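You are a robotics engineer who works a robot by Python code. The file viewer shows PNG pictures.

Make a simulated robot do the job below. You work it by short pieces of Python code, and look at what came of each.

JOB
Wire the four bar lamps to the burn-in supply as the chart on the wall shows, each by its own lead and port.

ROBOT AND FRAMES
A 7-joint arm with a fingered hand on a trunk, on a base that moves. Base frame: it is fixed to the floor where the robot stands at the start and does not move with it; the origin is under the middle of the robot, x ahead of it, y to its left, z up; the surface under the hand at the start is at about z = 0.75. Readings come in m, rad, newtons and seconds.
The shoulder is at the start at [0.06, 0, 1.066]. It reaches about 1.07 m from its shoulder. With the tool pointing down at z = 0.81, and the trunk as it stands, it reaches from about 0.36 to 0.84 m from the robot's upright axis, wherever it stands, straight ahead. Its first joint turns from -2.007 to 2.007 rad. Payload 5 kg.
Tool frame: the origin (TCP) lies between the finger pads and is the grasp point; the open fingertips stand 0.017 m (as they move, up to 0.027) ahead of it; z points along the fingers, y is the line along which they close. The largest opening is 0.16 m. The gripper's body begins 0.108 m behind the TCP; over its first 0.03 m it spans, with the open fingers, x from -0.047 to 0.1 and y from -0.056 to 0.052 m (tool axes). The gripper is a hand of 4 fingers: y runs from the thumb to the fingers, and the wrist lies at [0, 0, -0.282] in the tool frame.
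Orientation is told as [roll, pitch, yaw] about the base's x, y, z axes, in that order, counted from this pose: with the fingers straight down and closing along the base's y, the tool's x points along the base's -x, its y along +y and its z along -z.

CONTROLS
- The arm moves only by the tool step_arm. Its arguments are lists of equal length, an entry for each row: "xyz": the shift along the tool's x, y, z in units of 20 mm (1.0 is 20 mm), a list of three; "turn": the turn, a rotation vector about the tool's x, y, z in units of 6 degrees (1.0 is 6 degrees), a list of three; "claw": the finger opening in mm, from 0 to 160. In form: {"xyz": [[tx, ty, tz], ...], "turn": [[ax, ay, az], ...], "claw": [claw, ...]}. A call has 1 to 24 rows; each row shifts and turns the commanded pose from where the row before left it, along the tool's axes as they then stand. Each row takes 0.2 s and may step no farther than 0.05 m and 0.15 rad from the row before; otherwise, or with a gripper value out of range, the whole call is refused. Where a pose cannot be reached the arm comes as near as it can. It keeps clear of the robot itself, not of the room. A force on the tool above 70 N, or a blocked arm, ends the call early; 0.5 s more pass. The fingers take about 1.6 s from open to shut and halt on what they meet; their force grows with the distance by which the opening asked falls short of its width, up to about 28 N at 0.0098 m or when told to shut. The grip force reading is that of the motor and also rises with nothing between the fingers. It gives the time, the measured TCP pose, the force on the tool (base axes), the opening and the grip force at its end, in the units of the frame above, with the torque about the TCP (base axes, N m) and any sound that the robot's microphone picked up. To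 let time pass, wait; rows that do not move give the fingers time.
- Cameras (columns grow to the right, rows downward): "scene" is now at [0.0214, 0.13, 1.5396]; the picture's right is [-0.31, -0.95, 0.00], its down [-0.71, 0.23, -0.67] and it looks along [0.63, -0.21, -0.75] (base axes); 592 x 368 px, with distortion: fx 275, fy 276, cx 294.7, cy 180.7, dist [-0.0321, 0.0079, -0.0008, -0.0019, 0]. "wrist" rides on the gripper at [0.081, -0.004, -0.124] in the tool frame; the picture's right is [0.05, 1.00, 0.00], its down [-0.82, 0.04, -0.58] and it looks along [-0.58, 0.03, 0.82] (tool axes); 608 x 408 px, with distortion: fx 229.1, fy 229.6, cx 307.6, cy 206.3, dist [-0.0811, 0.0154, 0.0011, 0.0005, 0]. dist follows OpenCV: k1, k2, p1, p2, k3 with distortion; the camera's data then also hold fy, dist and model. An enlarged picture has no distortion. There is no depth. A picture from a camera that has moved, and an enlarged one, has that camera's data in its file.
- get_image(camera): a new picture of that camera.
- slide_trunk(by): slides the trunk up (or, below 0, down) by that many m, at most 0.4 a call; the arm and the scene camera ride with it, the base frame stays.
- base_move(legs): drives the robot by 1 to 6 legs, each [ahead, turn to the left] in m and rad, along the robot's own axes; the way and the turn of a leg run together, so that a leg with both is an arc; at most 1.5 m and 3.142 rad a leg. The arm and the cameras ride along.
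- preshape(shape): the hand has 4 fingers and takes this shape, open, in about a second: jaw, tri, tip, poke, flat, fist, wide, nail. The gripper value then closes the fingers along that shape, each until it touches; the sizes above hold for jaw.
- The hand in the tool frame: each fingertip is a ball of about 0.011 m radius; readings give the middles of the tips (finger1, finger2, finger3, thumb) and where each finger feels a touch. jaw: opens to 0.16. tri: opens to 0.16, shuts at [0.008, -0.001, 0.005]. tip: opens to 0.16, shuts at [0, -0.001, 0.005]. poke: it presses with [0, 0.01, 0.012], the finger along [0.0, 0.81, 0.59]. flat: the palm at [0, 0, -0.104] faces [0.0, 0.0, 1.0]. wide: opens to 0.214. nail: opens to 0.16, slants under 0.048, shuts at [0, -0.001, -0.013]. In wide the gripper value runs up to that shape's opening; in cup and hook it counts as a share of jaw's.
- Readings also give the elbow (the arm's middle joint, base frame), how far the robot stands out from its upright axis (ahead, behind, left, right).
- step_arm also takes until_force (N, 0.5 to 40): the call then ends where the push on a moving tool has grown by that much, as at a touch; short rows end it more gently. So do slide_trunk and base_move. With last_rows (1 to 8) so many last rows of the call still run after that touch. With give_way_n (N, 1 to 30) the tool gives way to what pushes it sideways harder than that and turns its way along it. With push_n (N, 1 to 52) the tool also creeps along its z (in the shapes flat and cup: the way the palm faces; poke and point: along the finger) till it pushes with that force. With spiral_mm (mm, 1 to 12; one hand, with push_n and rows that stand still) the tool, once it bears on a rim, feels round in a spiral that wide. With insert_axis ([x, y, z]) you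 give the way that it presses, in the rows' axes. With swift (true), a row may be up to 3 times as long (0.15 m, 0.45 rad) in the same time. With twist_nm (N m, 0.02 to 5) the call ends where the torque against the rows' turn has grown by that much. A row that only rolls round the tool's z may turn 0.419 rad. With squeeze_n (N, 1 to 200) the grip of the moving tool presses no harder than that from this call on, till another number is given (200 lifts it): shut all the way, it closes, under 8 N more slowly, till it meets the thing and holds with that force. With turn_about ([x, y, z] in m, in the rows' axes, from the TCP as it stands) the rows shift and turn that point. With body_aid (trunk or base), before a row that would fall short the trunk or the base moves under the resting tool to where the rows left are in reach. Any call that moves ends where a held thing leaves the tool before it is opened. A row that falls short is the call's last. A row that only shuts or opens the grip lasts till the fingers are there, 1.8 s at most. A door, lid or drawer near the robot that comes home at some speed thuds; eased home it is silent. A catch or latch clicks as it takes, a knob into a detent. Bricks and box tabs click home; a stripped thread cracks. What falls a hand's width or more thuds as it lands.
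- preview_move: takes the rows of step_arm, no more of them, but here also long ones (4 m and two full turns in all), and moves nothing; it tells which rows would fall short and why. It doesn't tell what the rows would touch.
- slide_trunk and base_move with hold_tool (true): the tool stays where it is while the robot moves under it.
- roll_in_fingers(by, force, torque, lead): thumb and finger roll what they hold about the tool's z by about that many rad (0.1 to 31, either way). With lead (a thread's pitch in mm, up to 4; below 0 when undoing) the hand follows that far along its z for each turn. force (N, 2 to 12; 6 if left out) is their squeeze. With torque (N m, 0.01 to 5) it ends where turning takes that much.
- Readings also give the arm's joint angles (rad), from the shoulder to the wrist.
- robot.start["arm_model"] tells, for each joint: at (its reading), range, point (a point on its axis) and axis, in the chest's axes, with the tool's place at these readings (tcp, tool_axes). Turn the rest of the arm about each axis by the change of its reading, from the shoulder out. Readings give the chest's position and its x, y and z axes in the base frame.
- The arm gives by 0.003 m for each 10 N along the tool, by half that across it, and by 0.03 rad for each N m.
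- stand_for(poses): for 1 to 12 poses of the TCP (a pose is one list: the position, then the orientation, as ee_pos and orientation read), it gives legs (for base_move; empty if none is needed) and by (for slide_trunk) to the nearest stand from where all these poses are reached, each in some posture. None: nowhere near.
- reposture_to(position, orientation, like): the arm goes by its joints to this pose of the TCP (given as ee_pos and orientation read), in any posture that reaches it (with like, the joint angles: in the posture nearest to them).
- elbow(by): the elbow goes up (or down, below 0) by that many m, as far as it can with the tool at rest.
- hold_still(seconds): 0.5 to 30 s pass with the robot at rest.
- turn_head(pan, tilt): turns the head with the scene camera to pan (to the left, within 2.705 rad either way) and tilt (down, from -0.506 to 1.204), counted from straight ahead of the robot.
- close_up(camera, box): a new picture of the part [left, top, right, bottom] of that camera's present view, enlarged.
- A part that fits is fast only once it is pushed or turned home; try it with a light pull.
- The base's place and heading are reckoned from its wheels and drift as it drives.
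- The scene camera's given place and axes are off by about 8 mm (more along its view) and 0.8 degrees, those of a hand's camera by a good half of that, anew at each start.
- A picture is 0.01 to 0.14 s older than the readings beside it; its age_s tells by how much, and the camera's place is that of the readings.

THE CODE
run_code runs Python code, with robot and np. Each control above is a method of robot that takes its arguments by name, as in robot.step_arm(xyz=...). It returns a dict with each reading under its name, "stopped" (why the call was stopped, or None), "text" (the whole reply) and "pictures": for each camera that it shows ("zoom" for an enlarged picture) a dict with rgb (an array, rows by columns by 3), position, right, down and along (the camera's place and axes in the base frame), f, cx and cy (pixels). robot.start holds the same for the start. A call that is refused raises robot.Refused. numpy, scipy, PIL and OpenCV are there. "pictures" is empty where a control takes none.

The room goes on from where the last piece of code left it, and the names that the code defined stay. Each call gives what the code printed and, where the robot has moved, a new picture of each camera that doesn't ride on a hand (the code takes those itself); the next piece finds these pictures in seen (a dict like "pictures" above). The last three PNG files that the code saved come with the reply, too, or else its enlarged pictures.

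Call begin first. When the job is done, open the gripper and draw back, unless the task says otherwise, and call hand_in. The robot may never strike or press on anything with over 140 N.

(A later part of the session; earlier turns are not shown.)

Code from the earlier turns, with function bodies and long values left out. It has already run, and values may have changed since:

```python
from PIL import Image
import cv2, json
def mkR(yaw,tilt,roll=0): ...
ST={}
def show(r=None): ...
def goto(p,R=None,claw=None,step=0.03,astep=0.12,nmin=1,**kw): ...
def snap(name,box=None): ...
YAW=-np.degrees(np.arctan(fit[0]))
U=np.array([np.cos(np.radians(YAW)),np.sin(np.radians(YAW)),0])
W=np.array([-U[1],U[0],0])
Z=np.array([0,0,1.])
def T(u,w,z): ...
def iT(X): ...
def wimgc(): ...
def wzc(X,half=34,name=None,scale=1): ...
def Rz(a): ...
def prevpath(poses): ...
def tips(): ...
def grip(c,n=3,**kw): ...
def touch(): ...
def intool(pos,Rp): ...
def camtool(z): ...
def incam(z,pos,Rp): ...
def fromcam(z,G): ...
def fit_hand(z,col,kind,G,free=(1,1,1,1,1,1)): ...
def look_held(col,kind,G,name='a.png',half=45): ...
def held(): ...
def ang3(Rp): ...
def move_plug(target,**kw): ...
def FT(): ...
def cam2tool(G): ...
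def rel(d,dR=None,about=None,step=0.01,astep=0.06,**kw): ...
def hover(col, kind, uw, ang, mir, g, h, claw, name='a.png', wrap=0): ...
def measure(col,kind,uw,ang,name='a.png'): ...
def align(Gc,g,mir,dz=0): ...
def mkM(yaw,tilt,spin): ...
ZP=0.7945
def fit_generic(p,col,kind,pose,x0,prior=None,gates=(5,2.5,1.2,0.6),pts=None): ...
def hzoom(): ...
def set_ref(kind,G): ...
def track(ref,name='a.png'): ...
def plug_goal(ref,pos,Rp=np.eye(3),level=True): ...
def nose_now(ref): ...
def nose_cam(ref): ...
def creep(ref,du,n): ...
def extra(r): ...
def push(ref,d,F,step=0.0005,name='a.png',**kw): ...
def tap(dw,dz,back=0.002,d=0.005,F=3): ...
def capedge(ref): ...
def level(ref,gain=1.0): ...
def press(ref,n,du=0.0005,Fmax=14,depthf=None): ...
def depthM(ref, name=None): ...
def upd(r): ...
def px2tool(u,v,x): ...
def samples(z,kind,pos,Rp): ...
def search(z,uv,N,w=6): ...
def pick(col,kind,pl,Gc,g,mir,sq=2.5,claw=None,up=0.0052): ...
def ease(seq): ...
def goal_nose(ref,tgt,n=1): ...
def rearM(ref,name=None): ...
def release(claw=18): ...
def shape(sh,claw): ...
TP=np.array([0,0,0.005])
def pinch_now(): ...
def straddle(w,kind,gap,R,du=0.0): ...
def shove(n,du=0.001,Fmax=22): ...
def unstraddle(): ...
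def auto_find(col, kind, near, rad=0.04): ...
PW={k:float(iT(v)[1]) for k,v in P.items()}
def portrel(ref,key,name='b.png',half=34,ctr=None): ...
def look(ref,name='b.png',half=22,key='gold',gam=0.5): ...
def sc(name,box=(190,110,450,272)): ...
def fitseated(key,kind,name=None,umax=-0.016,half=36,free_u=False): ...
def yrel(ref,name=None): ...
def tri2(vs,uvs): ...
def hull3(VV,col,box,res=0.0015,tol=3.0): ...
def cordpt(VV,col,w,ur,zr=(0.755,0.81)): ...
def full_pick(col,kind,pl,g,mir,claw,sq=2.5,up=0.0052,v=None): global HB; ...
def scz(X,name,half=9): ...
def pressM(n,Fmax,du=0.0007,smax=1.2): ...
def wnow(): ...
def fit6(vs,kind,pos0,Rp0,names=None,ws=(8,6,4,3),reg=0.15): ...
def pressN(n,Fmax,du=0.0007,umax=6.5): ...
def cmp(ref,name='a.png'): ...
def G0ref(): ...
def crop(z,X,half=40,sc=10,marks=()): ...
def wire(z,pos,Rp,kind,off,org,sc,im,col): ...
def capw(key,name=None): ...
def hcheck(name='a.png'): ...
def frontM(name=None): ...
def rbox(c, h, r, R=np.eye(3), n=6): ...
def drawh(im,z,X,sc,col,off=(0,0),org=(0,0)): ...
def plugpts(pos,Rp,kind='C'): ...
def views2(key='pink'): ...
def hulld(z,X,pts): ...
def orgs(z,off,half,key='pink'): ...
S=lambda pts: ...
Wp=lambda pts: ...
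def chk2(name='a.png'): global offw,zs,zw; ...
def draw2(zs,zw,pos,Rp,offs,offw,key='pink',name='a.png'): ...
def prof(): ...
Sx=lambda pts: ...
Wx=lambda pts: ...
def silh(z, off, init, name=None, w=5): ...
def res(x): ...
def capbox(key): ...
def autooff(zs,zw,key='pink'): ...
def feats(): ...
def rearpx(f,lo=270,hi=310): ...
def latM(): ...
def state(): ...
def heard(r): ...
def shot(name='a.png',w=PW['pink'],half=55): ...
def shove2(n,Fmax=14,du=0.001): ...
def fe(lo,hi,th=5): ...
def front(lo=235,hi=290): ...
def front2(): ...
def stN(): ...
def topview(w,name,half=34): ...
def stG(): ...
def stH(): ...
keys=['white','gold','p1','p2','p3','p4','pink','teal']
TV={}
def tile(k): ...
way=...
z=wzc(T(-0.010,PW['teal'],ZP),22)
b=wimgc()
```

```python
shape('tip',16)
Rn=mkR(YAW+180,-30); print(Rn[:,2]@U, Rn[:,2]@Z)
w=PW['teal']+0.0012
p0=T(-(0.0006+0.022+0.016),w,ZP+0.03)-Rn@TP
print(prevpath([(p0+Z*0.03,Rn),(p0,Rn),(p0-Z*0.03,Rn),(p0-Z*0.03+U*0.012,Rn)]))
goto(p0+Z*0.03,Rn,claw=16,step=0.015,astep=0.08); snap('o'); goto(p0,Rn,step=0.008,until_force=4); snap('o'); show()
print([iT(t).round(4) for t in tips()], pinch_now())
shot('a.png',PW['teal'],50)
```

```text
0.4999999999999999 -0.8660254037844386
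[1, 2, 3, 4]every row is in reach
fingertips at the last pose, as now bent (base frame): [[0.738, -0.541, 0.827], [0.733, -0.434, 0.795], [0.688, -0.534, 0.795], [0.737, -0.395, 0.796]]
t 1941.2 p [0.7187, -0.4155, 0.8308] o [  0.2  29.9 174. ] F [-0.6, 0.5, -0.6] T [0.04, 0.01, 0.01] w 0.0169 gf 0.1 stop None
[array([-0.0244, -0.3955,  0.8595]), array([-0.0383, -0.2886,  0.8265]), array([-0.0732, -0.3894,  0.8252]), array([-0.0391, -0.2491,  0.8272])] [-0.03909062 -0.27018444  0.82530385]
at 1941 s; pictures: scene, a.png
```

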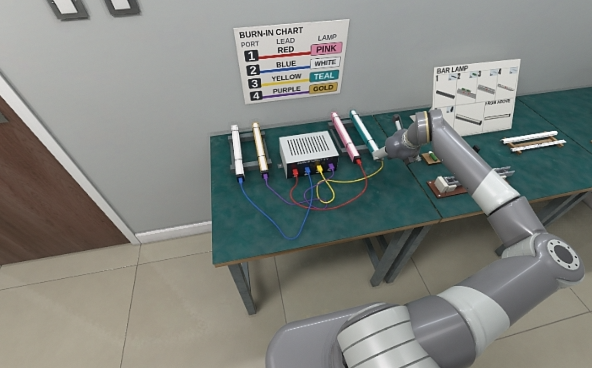

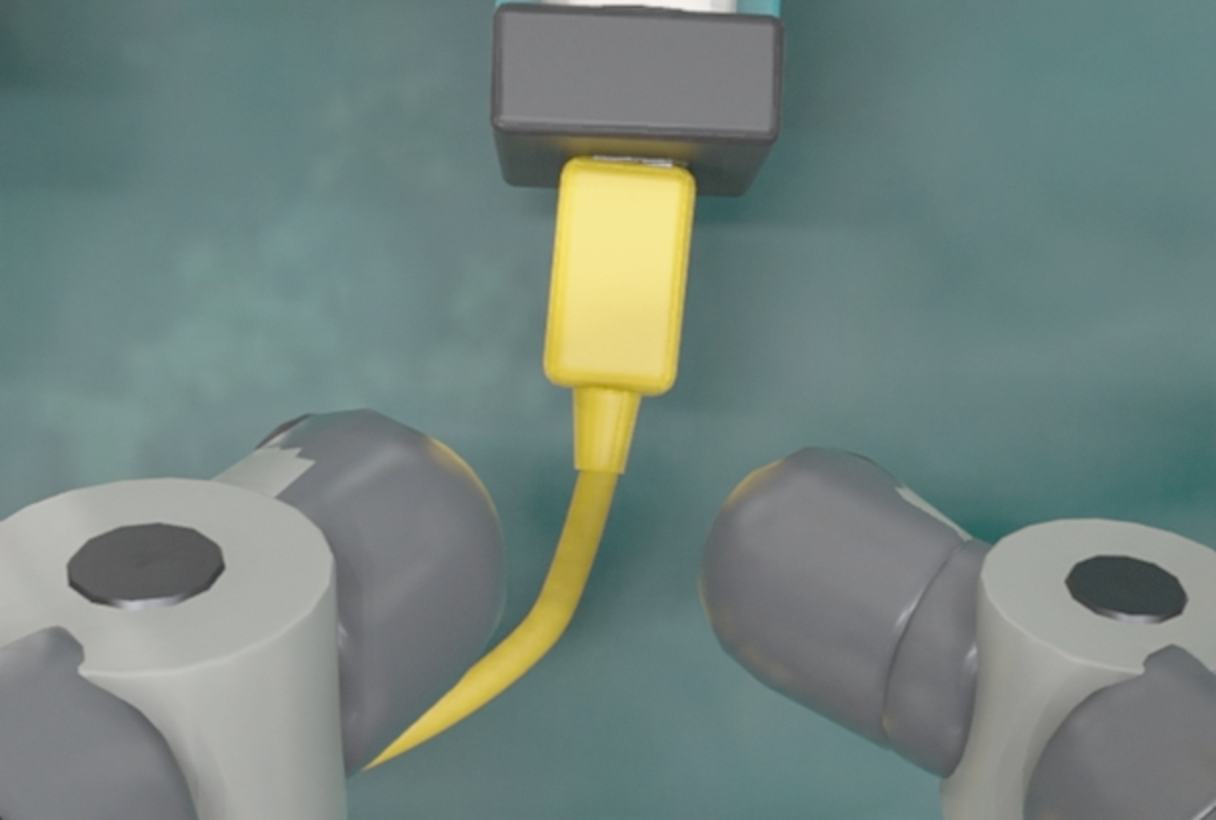

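```python
r=rel(-Z*0.02,step=0.004,until_force=3); snap('o'); print(FT(),touch(),pinch_now())
d=ZP-pinch_now()[2]; r=rel(Z*d,step=0.002,until_force=3); snap('o'); print(FT(),touch(),pinch_now(),heard(r))
shot('a.png',PW['teal'],45)
```

```text
[ 0.4 -0.   0.4] [] [-0.03825095 -0.27089192  0.80634568]
[ 0.2 -0.4  0.1] [] [-0.03864738 -0.26979671  0.79384792] []
at 1945 s; pictures: scene, a.png
```

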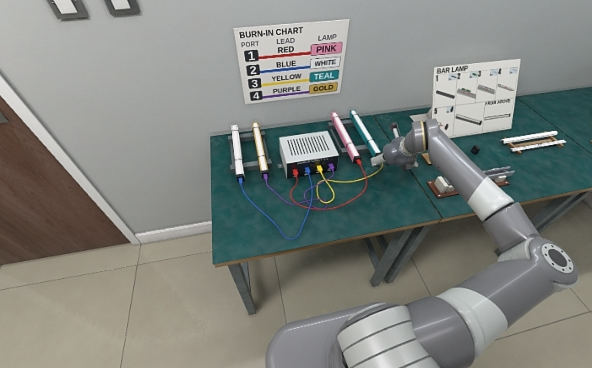

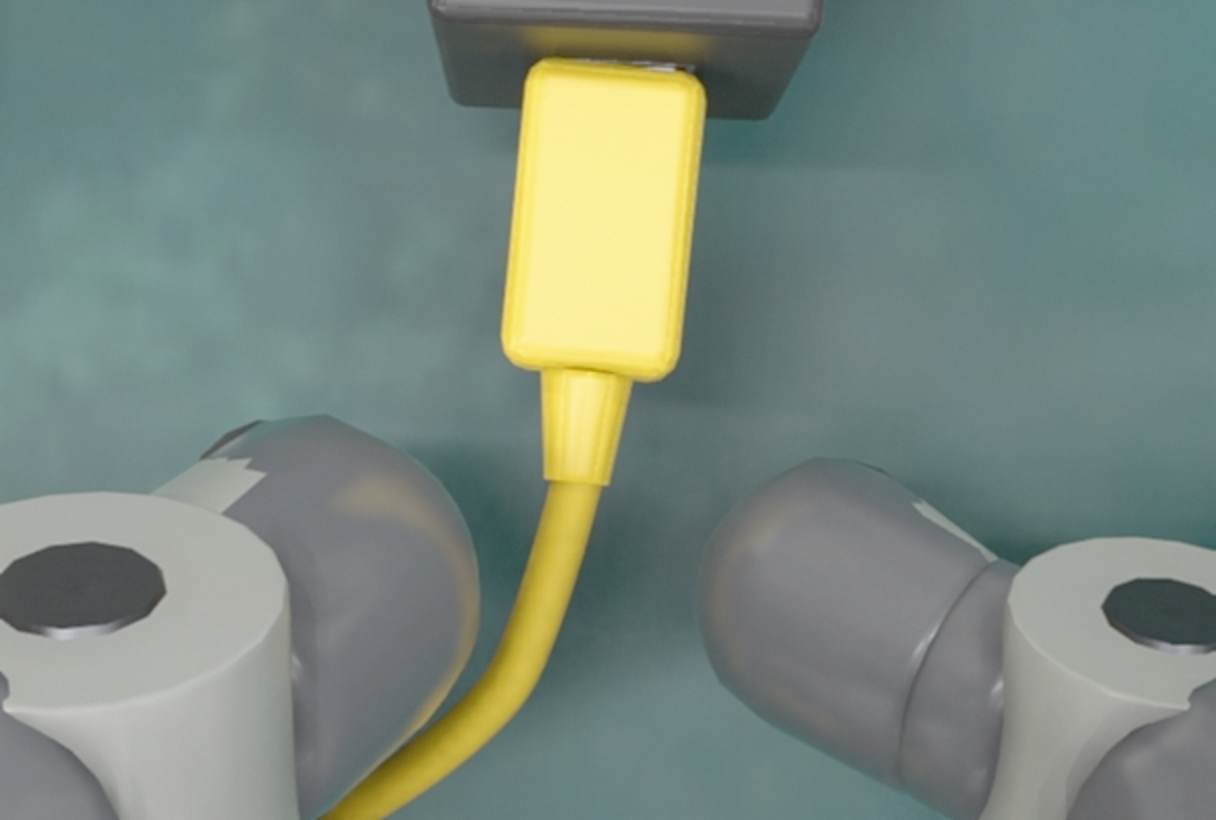

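```python
rel(U*0.004-W*0.0003,step=0.002); r=grip(5,4); print(FT(),touch(),heard(r))
rel(U*0.002,step=0.001); snap('o'); print(FT(),pinch_now())
shove2(5,6)
shot('a.png',PW['teal'],45)
```

```text
[ 0.1 -0.1  0.1] ['touch: [-, [0.0044, 0.001, 0.0059], -, -]'] []
[-1.5  0.3 -0. ] [-0.03267214 -0.27057812  0.79389465]
0 F [-1.7  0.7  0. ] [ -32.2 -271.   794. ] 0.0035 []
1 F [-2.9  0.1 -0.1] [ -30.6 -272.2  793. ] 0.0035 []
2 F [-5.   0.4  0.2] [ -29.4 -271.5  792.7] 0.0035 []
3 F [-6.2  0.6  0. ] [ -29.  -271.6  792.6] 0.0035 []
at 1953 s; pictures: scene, a.png
```

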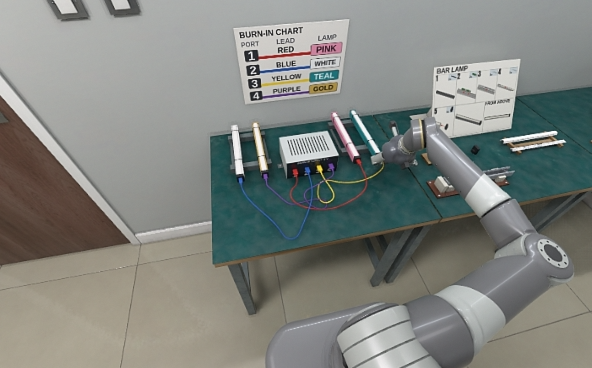

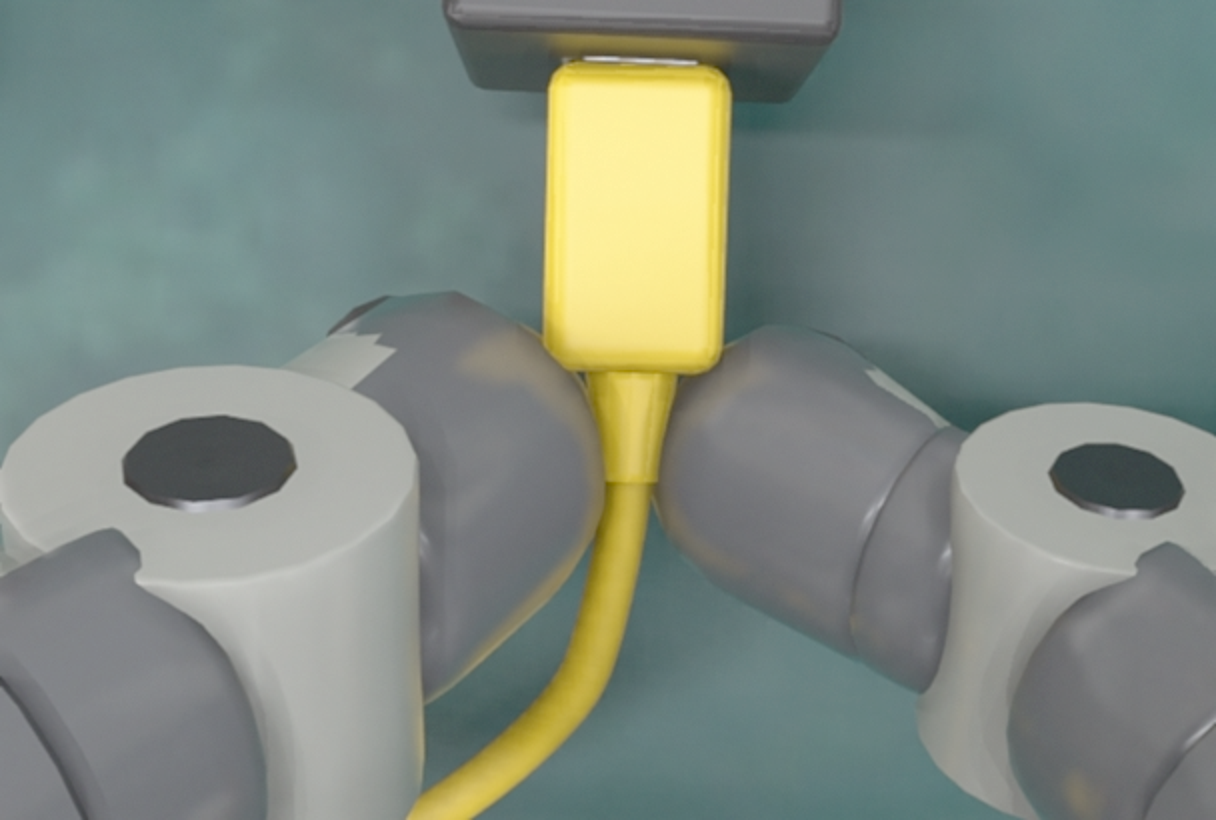

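```python
rel(Z*0.0008+W*0.0004); shove2(6,12.5)
shot('a.png',PW['teal'],45)
```

```text
0 F [-7.6 -0.2 -0.4] [ -29.1 -270.4  795.2] 0.0035 []
1 F [-10.8   0.5  -0.7] [ -28.6 -270.9  794. ] 0.0036 []
2 F [-12.2  -0.1  -0.8] [ -28.3 -270.8  794.4] 0.0039 []
3 F [-13.1   0.2  -0.8] [ -27.1 -270.5  795.6] 0.004 []
at 1958 s; pictures: scene, a.png
```

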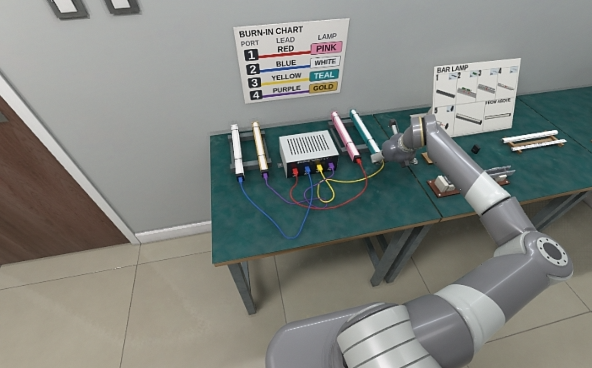

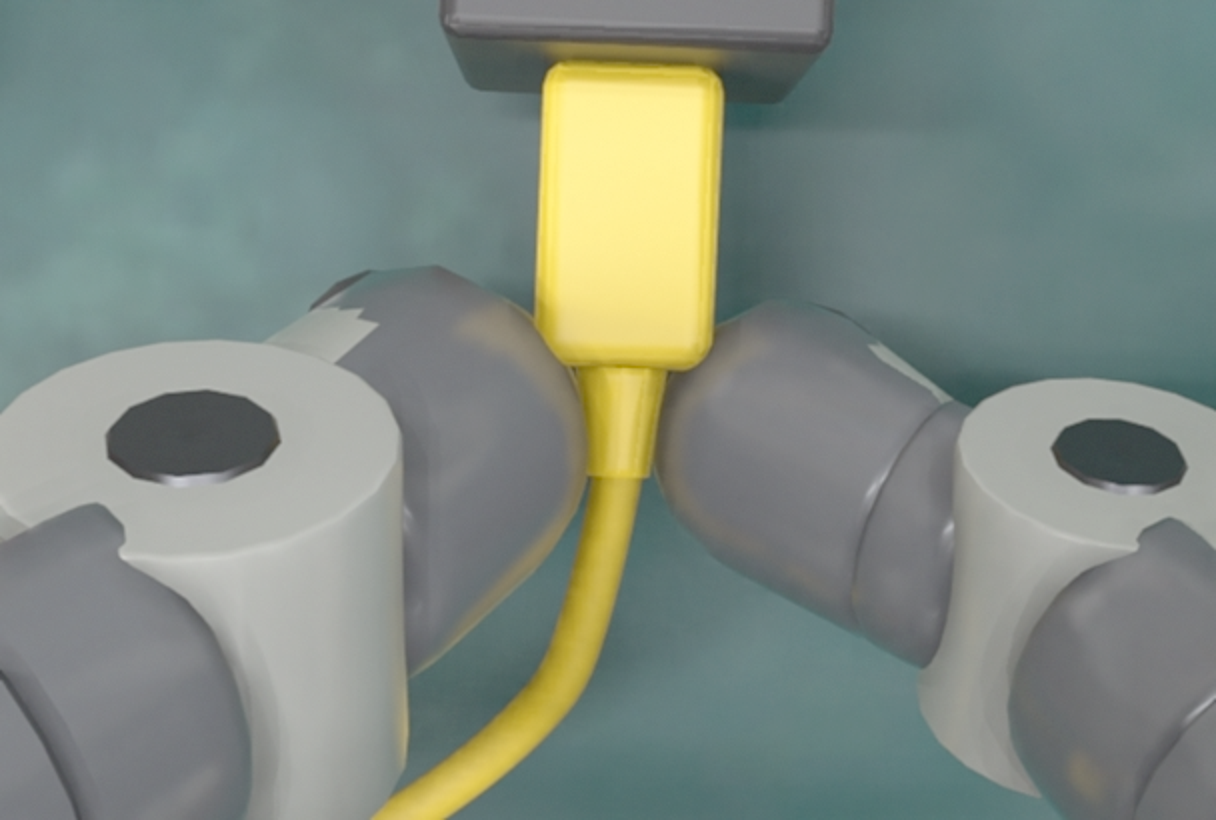

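```python
r=rel(-U*0.006,step=0.0015); snap('o'); print(FT(),heard(r),pinch_now())
r=grip(16,4); print(FT(),heard(r))
r=rel(-U*0.003,step=0.002); r=rel(Z*0.035,step=0.005,until_force=3); print(FT(),heard(r),touch())
rel(Z*0.04,step=0.012)
goto(T(-0.082,-0.27,0.88),mkR(YAW-180,0),step=0.012,astep=0.08); snap('o')
z=wzc(T(-0.010,PW['teal'],ZP),22); Image.fromarray((255*(z['rgb']/255.)**0.6).astype(np.uint8)).resize((1216,816),Image.BICUBIC).save('a.png')
```

```text
[-2.9 -1.  -0.7] [] [-0.02871401 -0.27018846  0.79615641]
[-0.8 -0.1 -0.2] []
[-0.1 -0.3  0.1] [] []
at 1967 s; pictures: scene, a.png
```

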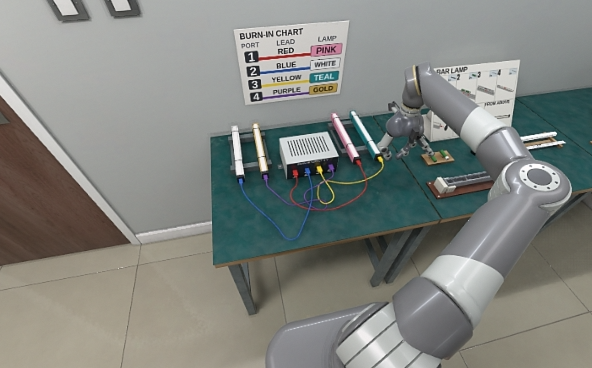

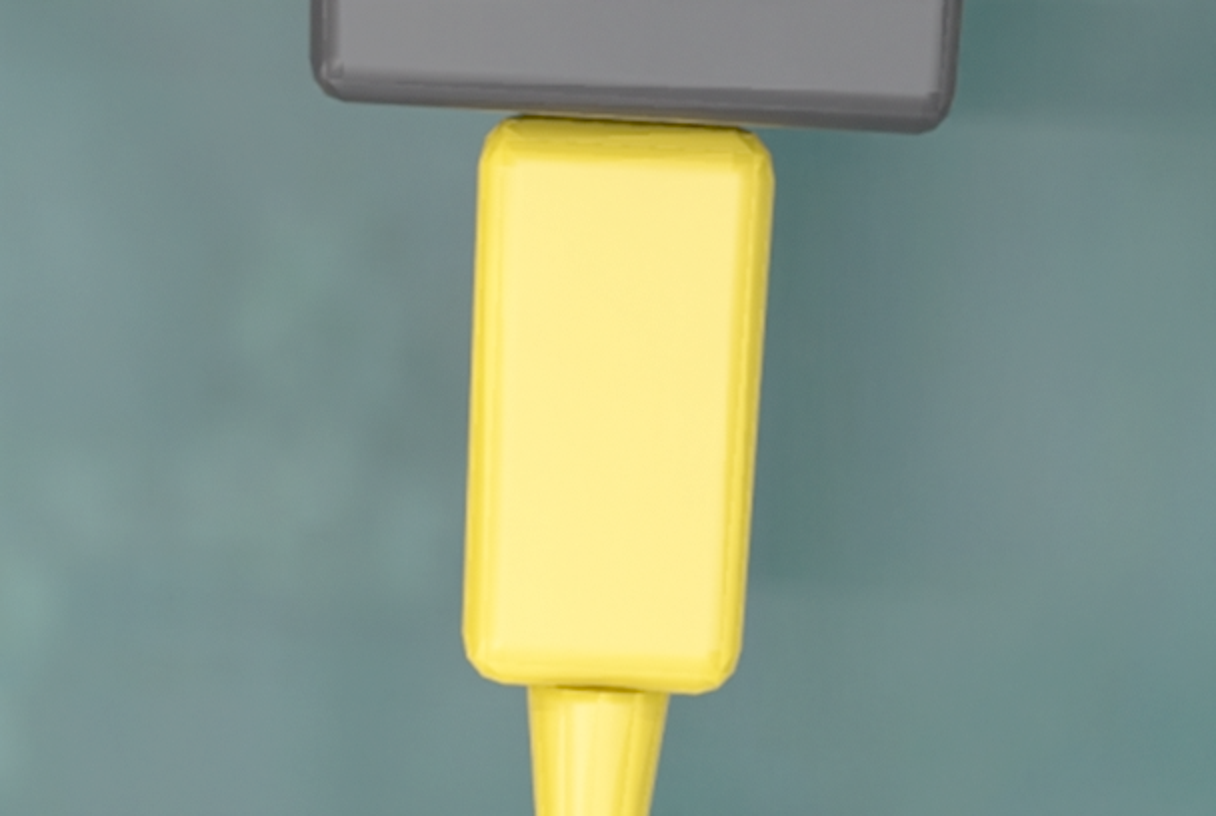

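```python
keys=['pink','p4','p3','p2','p1','gold','white']
print(prevpath([(T(-0.082,PW[k],0.885),mkR(YAW-180,0)) for k in keys]))
```

```text
[1, 2, 3, 4, 5, 6, 7]every row is in reach
fingertips at the last pose, as now bent (base frame): [[0.75, 0.001, 0.899], [0.73, 0.109, 0.878], [0.69, 0.008, 0.897], [0.734, 0.147, 0.88]]
at 1967 s; pictures: scene
```

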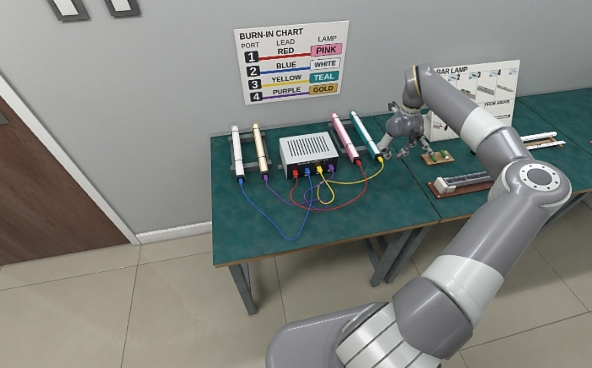

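```python
for k in keys[:-1]:
    r=goto(T(-0.083,PW[k],0.885),mkR(YAW-180,0),step=0.015)
    upd(robot.hold_still(seconds=0.5))
    TV[k]=wzc(T(-0.012,PW[k],ZP),22); print(k,iT(ST['p']).round(3),FT(),heard(r))
    if k=='p3':
        b=wimgc(); Image.fromarray((255*(b['rgb']/255.)**0.7).astype(np.uint8)).resize((1216,816),Image.BICUBIC).save('b.png')
t=[cv2.resize(tile(k),(608,408)) for k in keys[:-1]]; Image.fromarray(np.vstack([np.hstack(t[:2]),np.hstack(t[2:4]),np.hstack(t[4:])])).save('a.png')
```

```text
pink [-0.083 -0.181  0.883] [-0.1 -0.6  0.2] []
p4 [-0.083 -0.069  0.887] [ 0.  -0.1  0.1] []
p3 [-0.083 -0.021  0.884] [-0.  -0.2 -0.2] []
p2 [-0.082  0.022  0.884] [ 0.1 -0.   0.2] []
p1 [-0.084  0.07   0.886] [ 0.2 -0.1 -0.3] []
gold [-0.083  0.178  0.886] [-0.1 -0.3 -0.2] []
at 1979 s; pictures: scene, b.png, a.png
```

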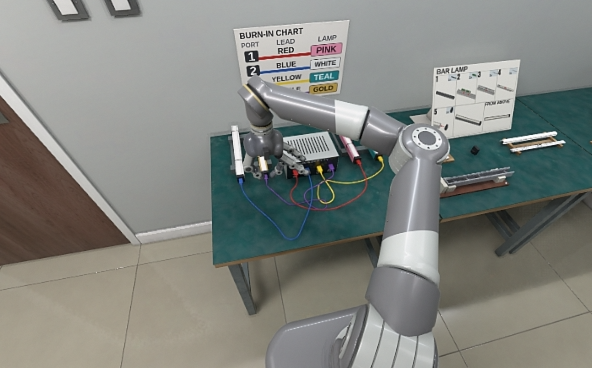

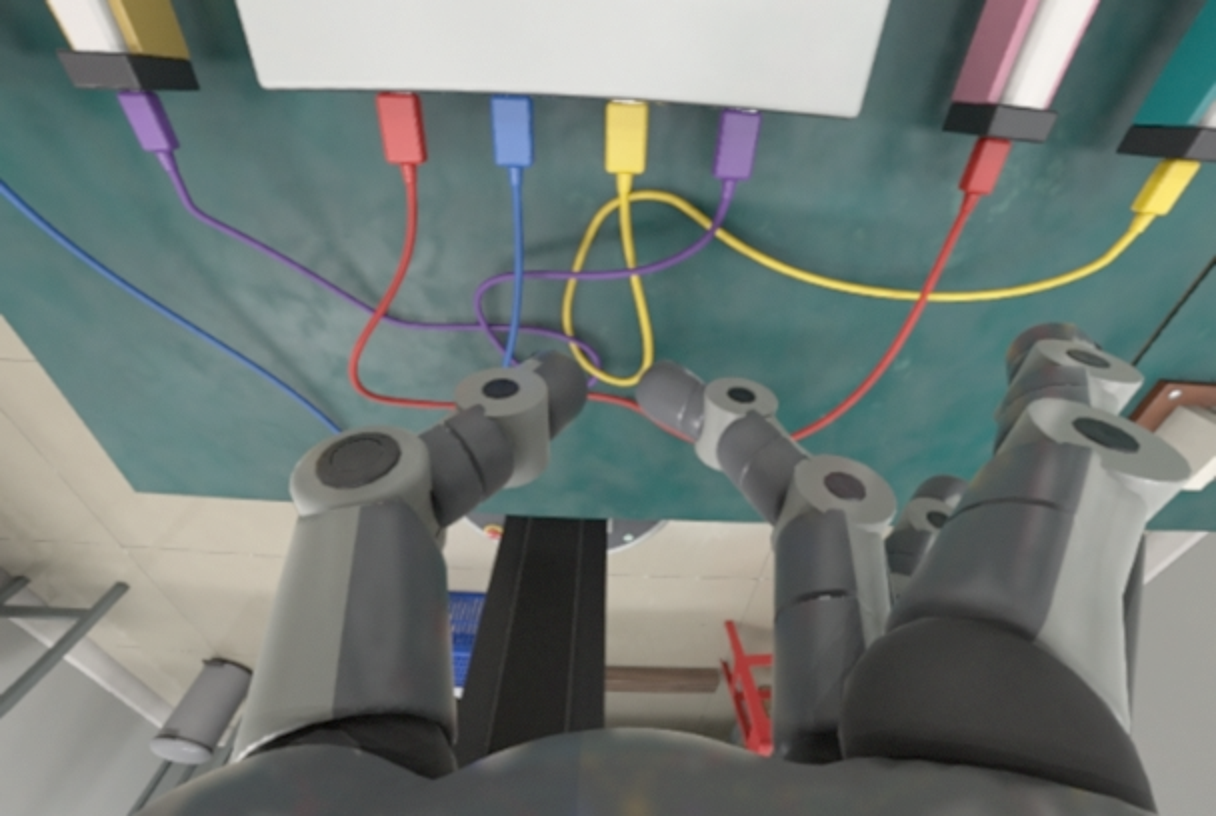

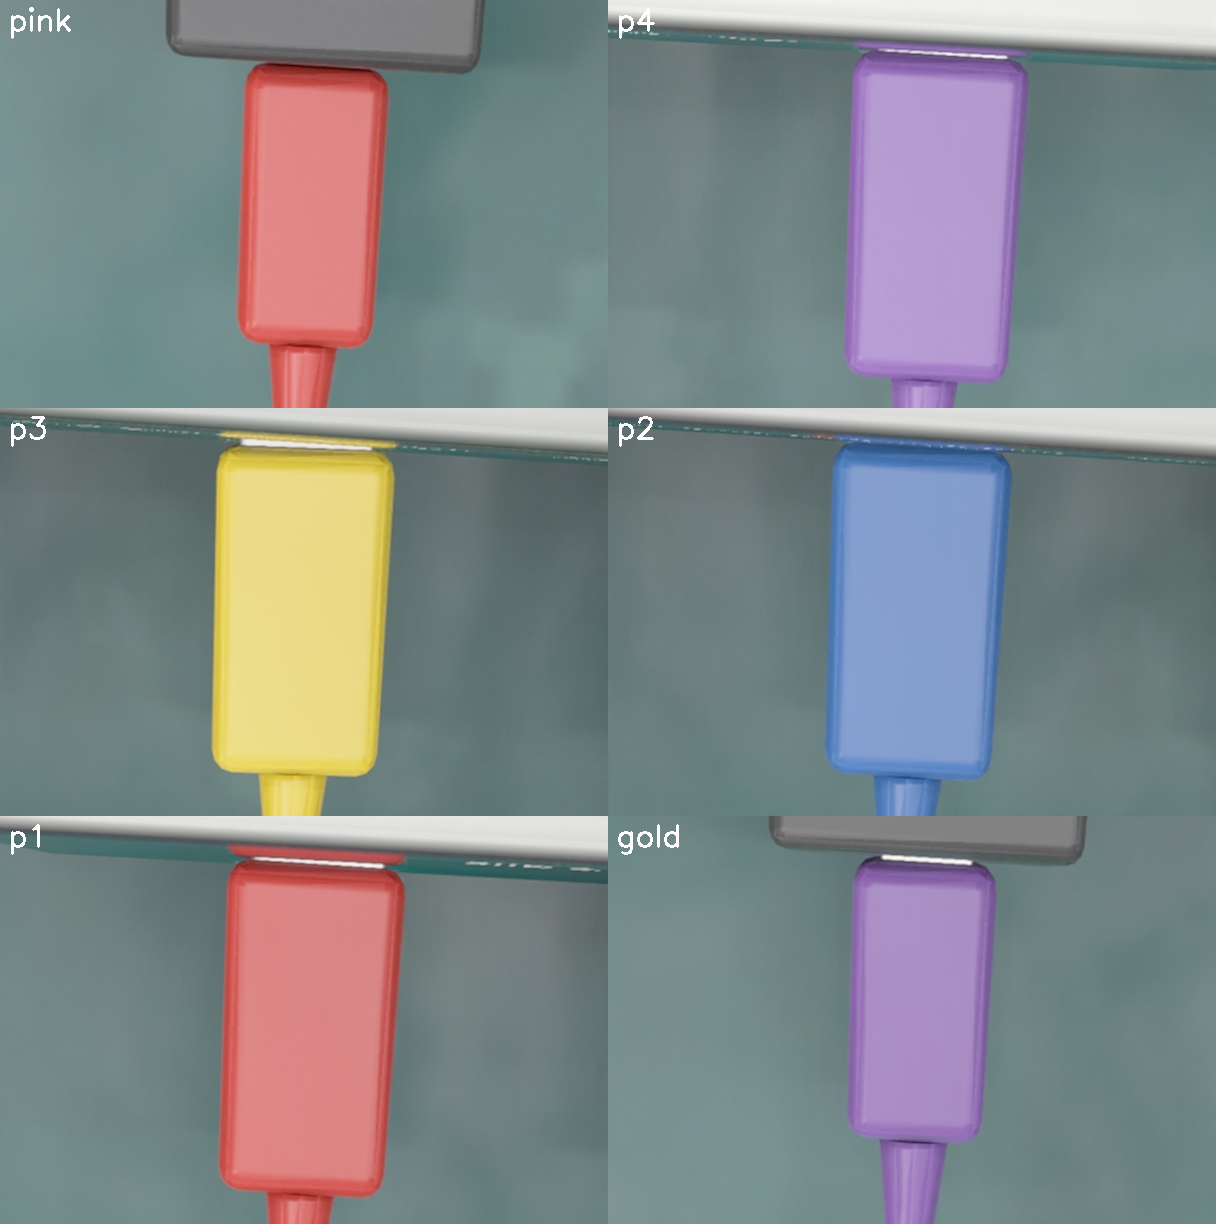

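```python
w=PW['p3']-0.0002
p0=T(-(0.0006+0.026+0.016),w,ZP+0.03)-Rn@TP
goto(T(-0.083,w,0.885),mkR(YAW-180,0),step=0.015); snap('o')
print(prevpath([(p0+Z*0.03,Rn),(p0,Rn),(p0-Z*0.03,Rn),(p0-Z*0.03+U*0.012,Rn)]))
goto(p0+Z*0.035,Rn,claw=16,step=0.012,astep=0.08); snap('o'); goto(p0,Rn,step=0.008,until_force=4); snap('o'); show()
print([iT(t).round(4) for t in tips()], pinch_now())
shot('a.png',PW['p3'],60)
b=wimgc(); Image.fromarray((255*(b['rgb']/255.)**0.7).astype(np.uint8)).resize((1216,816),Image.BICUBIC).save('b.png')
```

```text
[1, 2, 3, 4]every row is in reach
fingertips at the last pose, as now bent (base frame): [[0.759, -0.296, 0.829], [0.754, -0.189, 0.796], [0.709, -0.289, 0.797], [0.757, -0.151, 0.797]]
t 1987.6 p [0.7421, -0.1689, 0.8287] o [ -0.1  29.7 174.3] F [-0.3, -0.5, -1.0] T [0.01, -0.03, -0.04] w 0.0151 gf 0.1 stop None
[array([-0.0244, -0.1471,  0.8567]), array([-0.0403, -0.0405,  0.8233]), array([-0.076 , -0.1453,  0.8255]), array([-0.0417, -0.0027,  0.8254])] [-0.04175833 -0.02233989  0.82395146]
at 1988 s; pictures: scene, a.png, b.png
```

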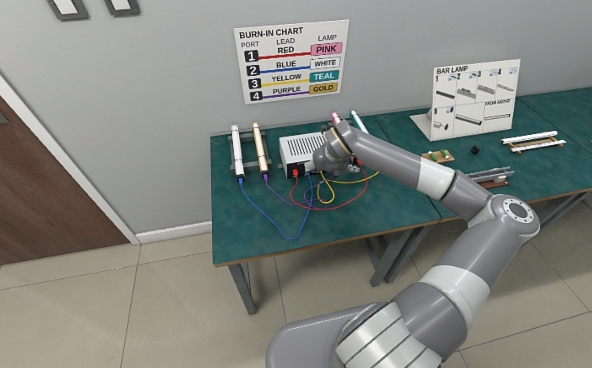

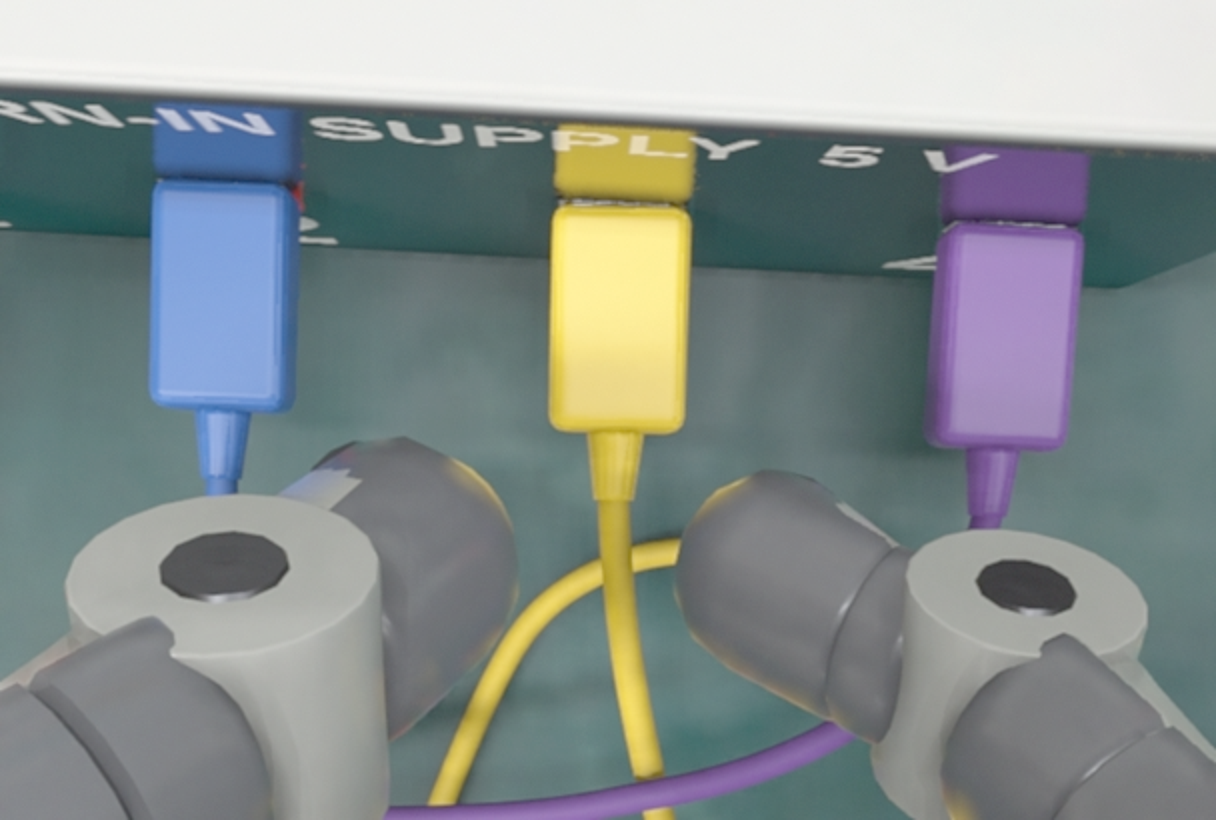

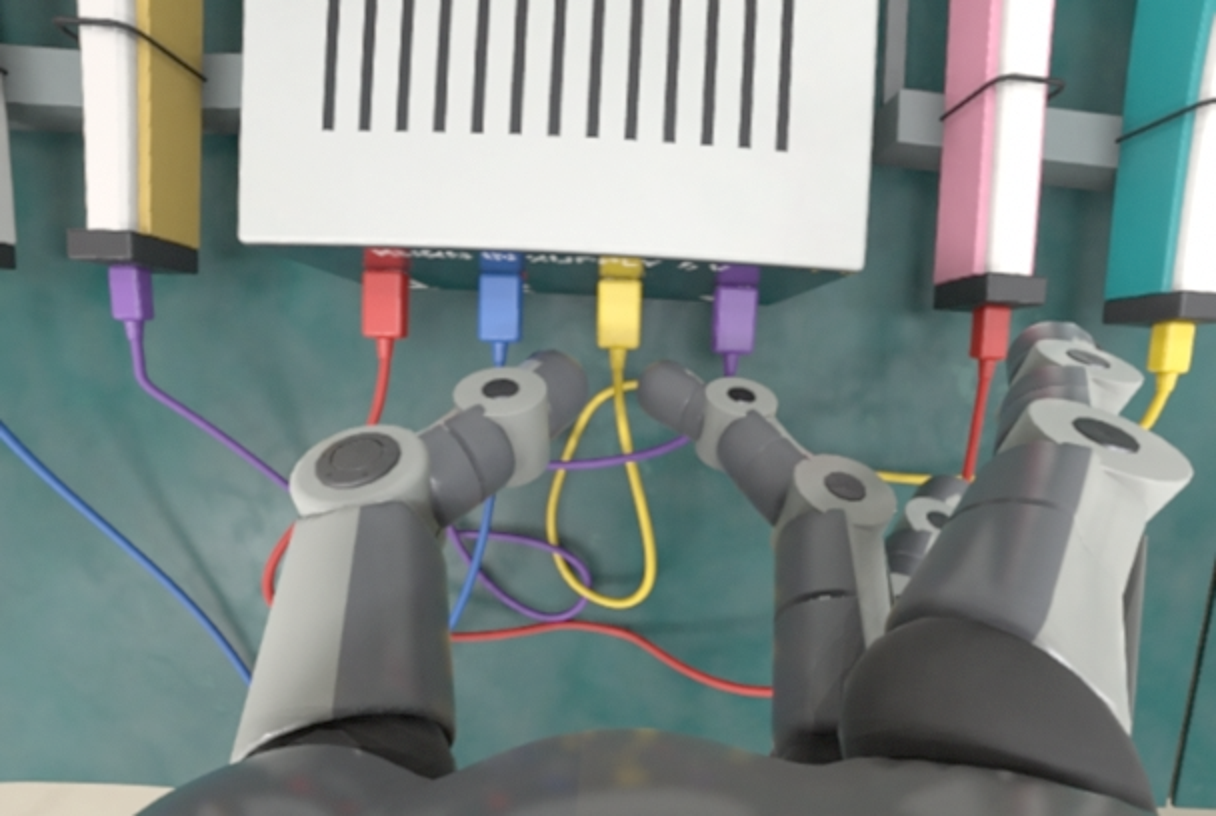

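```python
r=rel(-Z*0.018-W*0.001,step=0.003,until_force=2.5); snap('o'); print(FT(),touch(),pinch_now())
d=ZP+0.0005-pinch_now()[2]; r=rel(Z*d,step=0.002,until_force=2.5); snap('o'); print(FT(),touch(),pinch_now(),heard(r))
shot('a.png',PW['p3'],60)
```

```text
[0.2 0.3 0. ] [] [-0.04199547 -0.02387927  0.80705262]
[-0.1 -0.   0.2] [] [-0.0426809  -0.0236492   0.79410911] []
at 1992 s; pictures: scene, a.png
```

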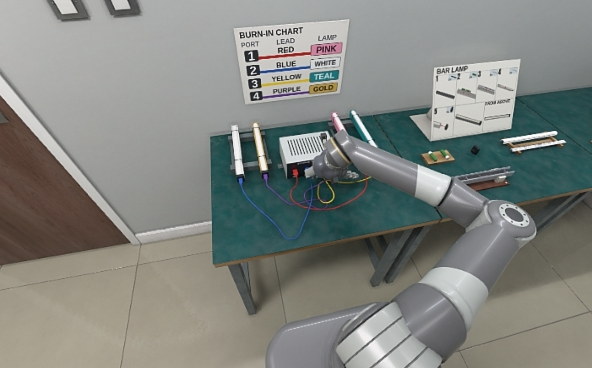

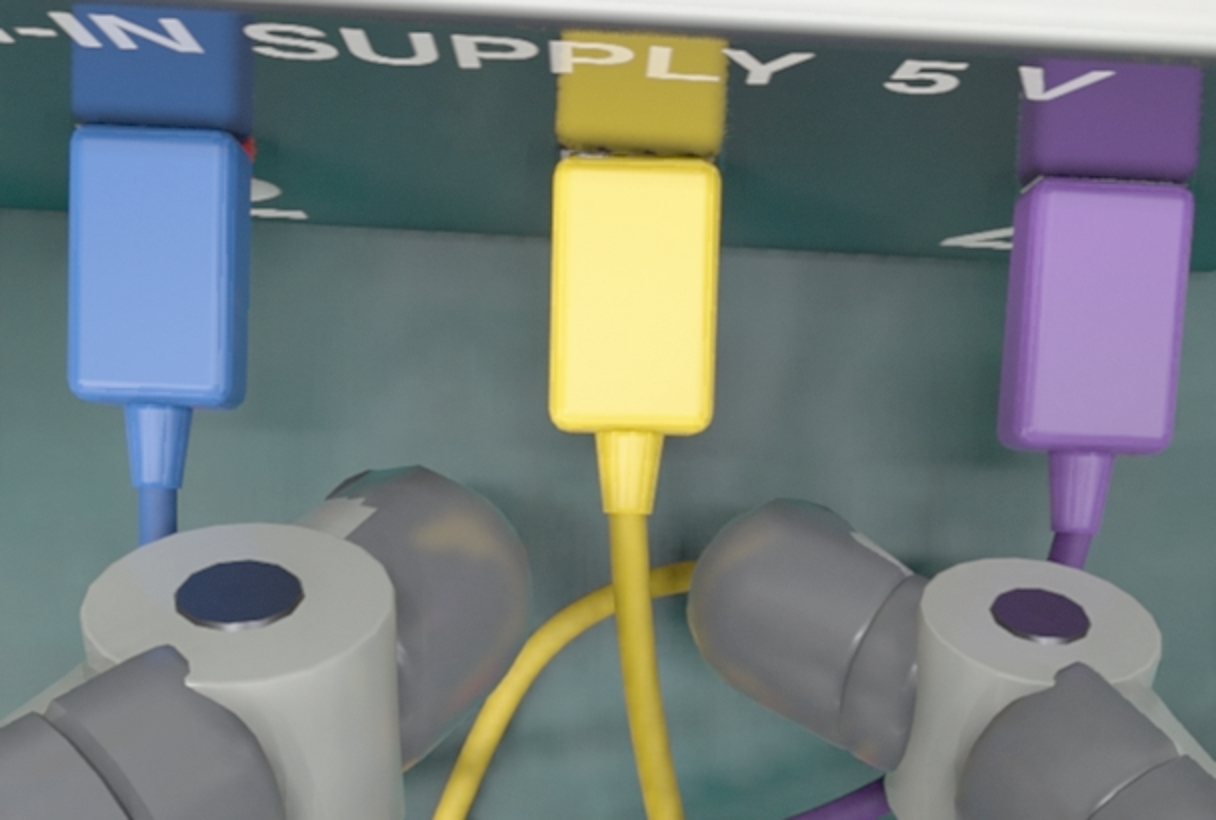

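```python
rel(U*0.003-W*0.0011+Z*0.0004,step=0.002); r=grip(5,4); print(FT(),touch(),heard(r))
rel(U*0.002,step=0.001); snap('o'); print(FT(),pinch_now())
shove2(6,6)
shot('a.png',PW['p3'],45)
```

```text
[-0.  -0.1 -0. ] [] []
[-1.4  0.8  0.3] [-0.03874979 -0.02503168  0.79545655]
0 F [-1.8  0.3 -0.8] [-36.3 -24.4 796.1] 0.0028 []
1 F [-2.8  0.9  0.1] [-35.9 -24.9 796.4] 0.0028 []
2 F [-3.1  0.5  0.1] [-35.9 -24.9 796.4] 0.0028 []
3 F [-4.4  0.5  0.6] [-35.6 -25.3 795.4] 0.0028 []
4 F [-6.3  0.9  0.6] [-34.2 -23.5 796.1] 0.003 []
at 2001 s; pictures: scene, a.png
```

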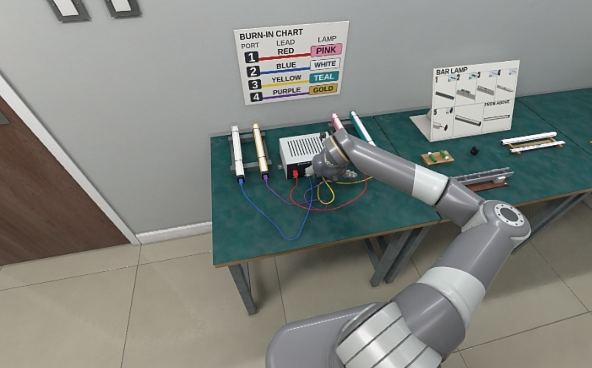

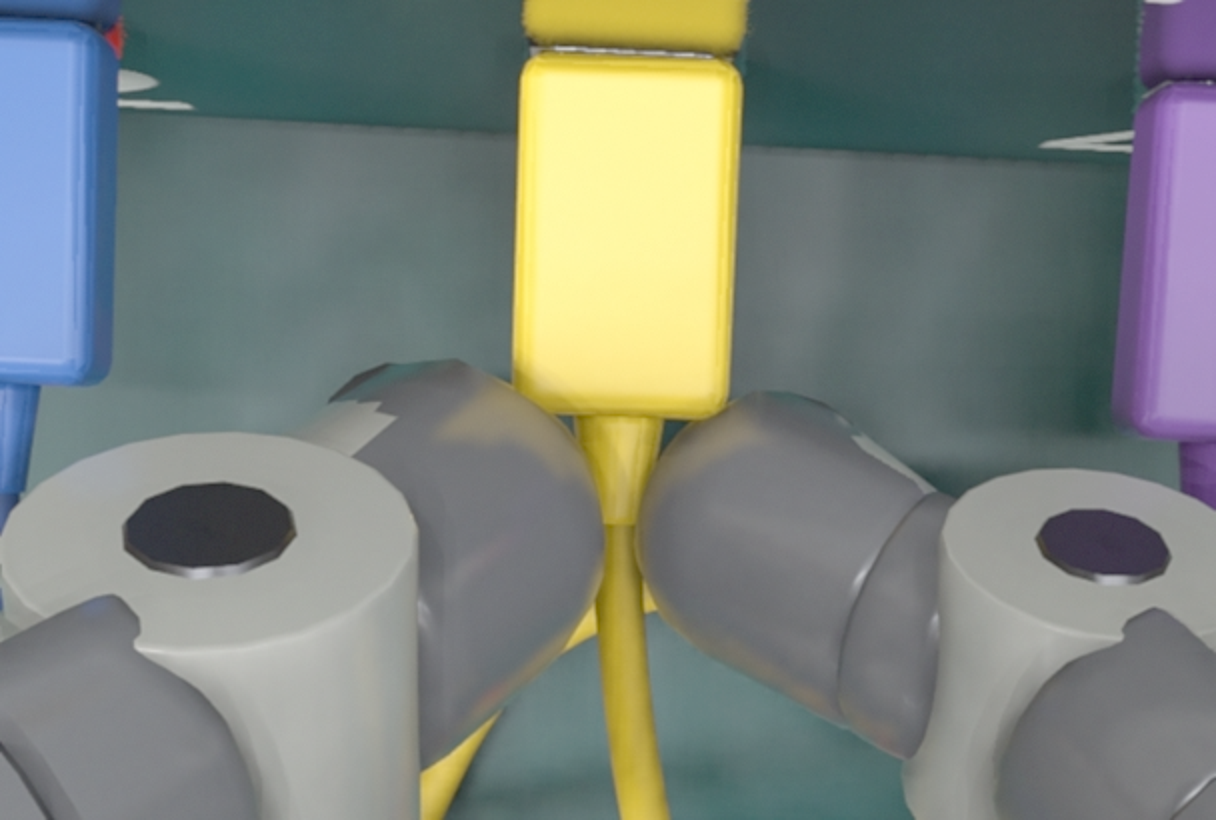

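```python
rel(-Z*0.0012+W*0.0003); shove2(7,13.5)
shot('a.png',PW['p3'],45)
```

```text
0 F [-10.1   0.2   1.5] [-33.9 -23.1 795.2] 0.0036 []
1 F [-11.    0.6   1.6] [-33.7 -23.2 794.9] 0.0037 []
2 F [-11.3   1.    0.6] [-33.8 -23.3 795.4] 0.0037 []
3 F [-13.4   1.6   1.8] [-33.9 -23.5 795.3] 0.0036 []
4 F [-14.4   0.    2. ] [-33.8 -23.1 795.1] 0.0039 []
at 2006 s; pictures: scene, a.png
```

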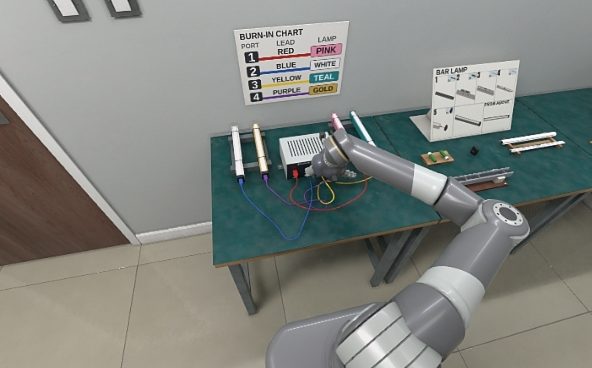

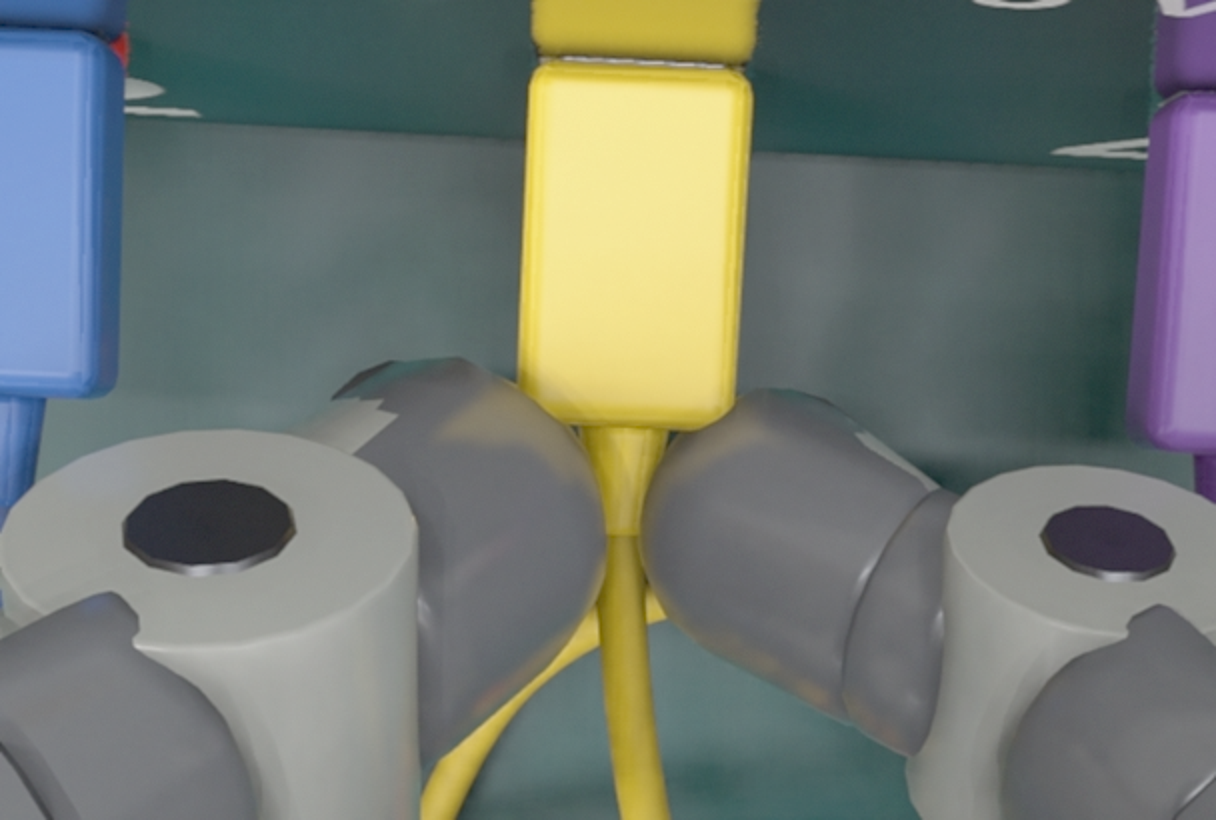

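```python
r=rel(-U*0.008,step=0.0015); snap('o'); print(FT(),heard(r),pinch_now())
grip(10,3); rel(-Z*0.002-U*0.001,step=0.001); snap('o'); print(FT(),pinch_now(),touch())
r=grip(5,4); print(FT(),touch(),heard(r))
shove2(6,6)
shot('a.png',PW['p3'],45)
```

```text
[-1.6  0.5  1.4] [] [-0.0350175  -0.02358911  0.79414379]
[ 0.1 -0.3 -0.2] [-0.0357164  -0.02560865  0.79235554] []
[0.2 0.3 0.2] ['touch: [-, [0.0023, 0.0018, 0.0053], -, [0.0032, -0.0036, 0.0048]]'] []
0 F [-2.3  0.5 -0.3] [-35.4 -25.7 792.6] 0.0067 []
1 F [-3.4  0.1  0. ] [-35.9 -24.1 792.4] 0.0071 []
2 F [-5.6 -0.2  0.4] [-34.6 -24.1 791.4] 0.0036 []
3 F [-5.5  1.2  1.1] [-34.1 -24.7 790.9] 0.0029 []
4 F [-5.8 -0.1  0.4] [-34.7 -23.8 792.4] 0.0027 []
5 F [-9.9 -0.3  0.1] [-33.4 -22.8 791.5] 0.0027 []
at 2019 s; pictures: scene, a.png
```

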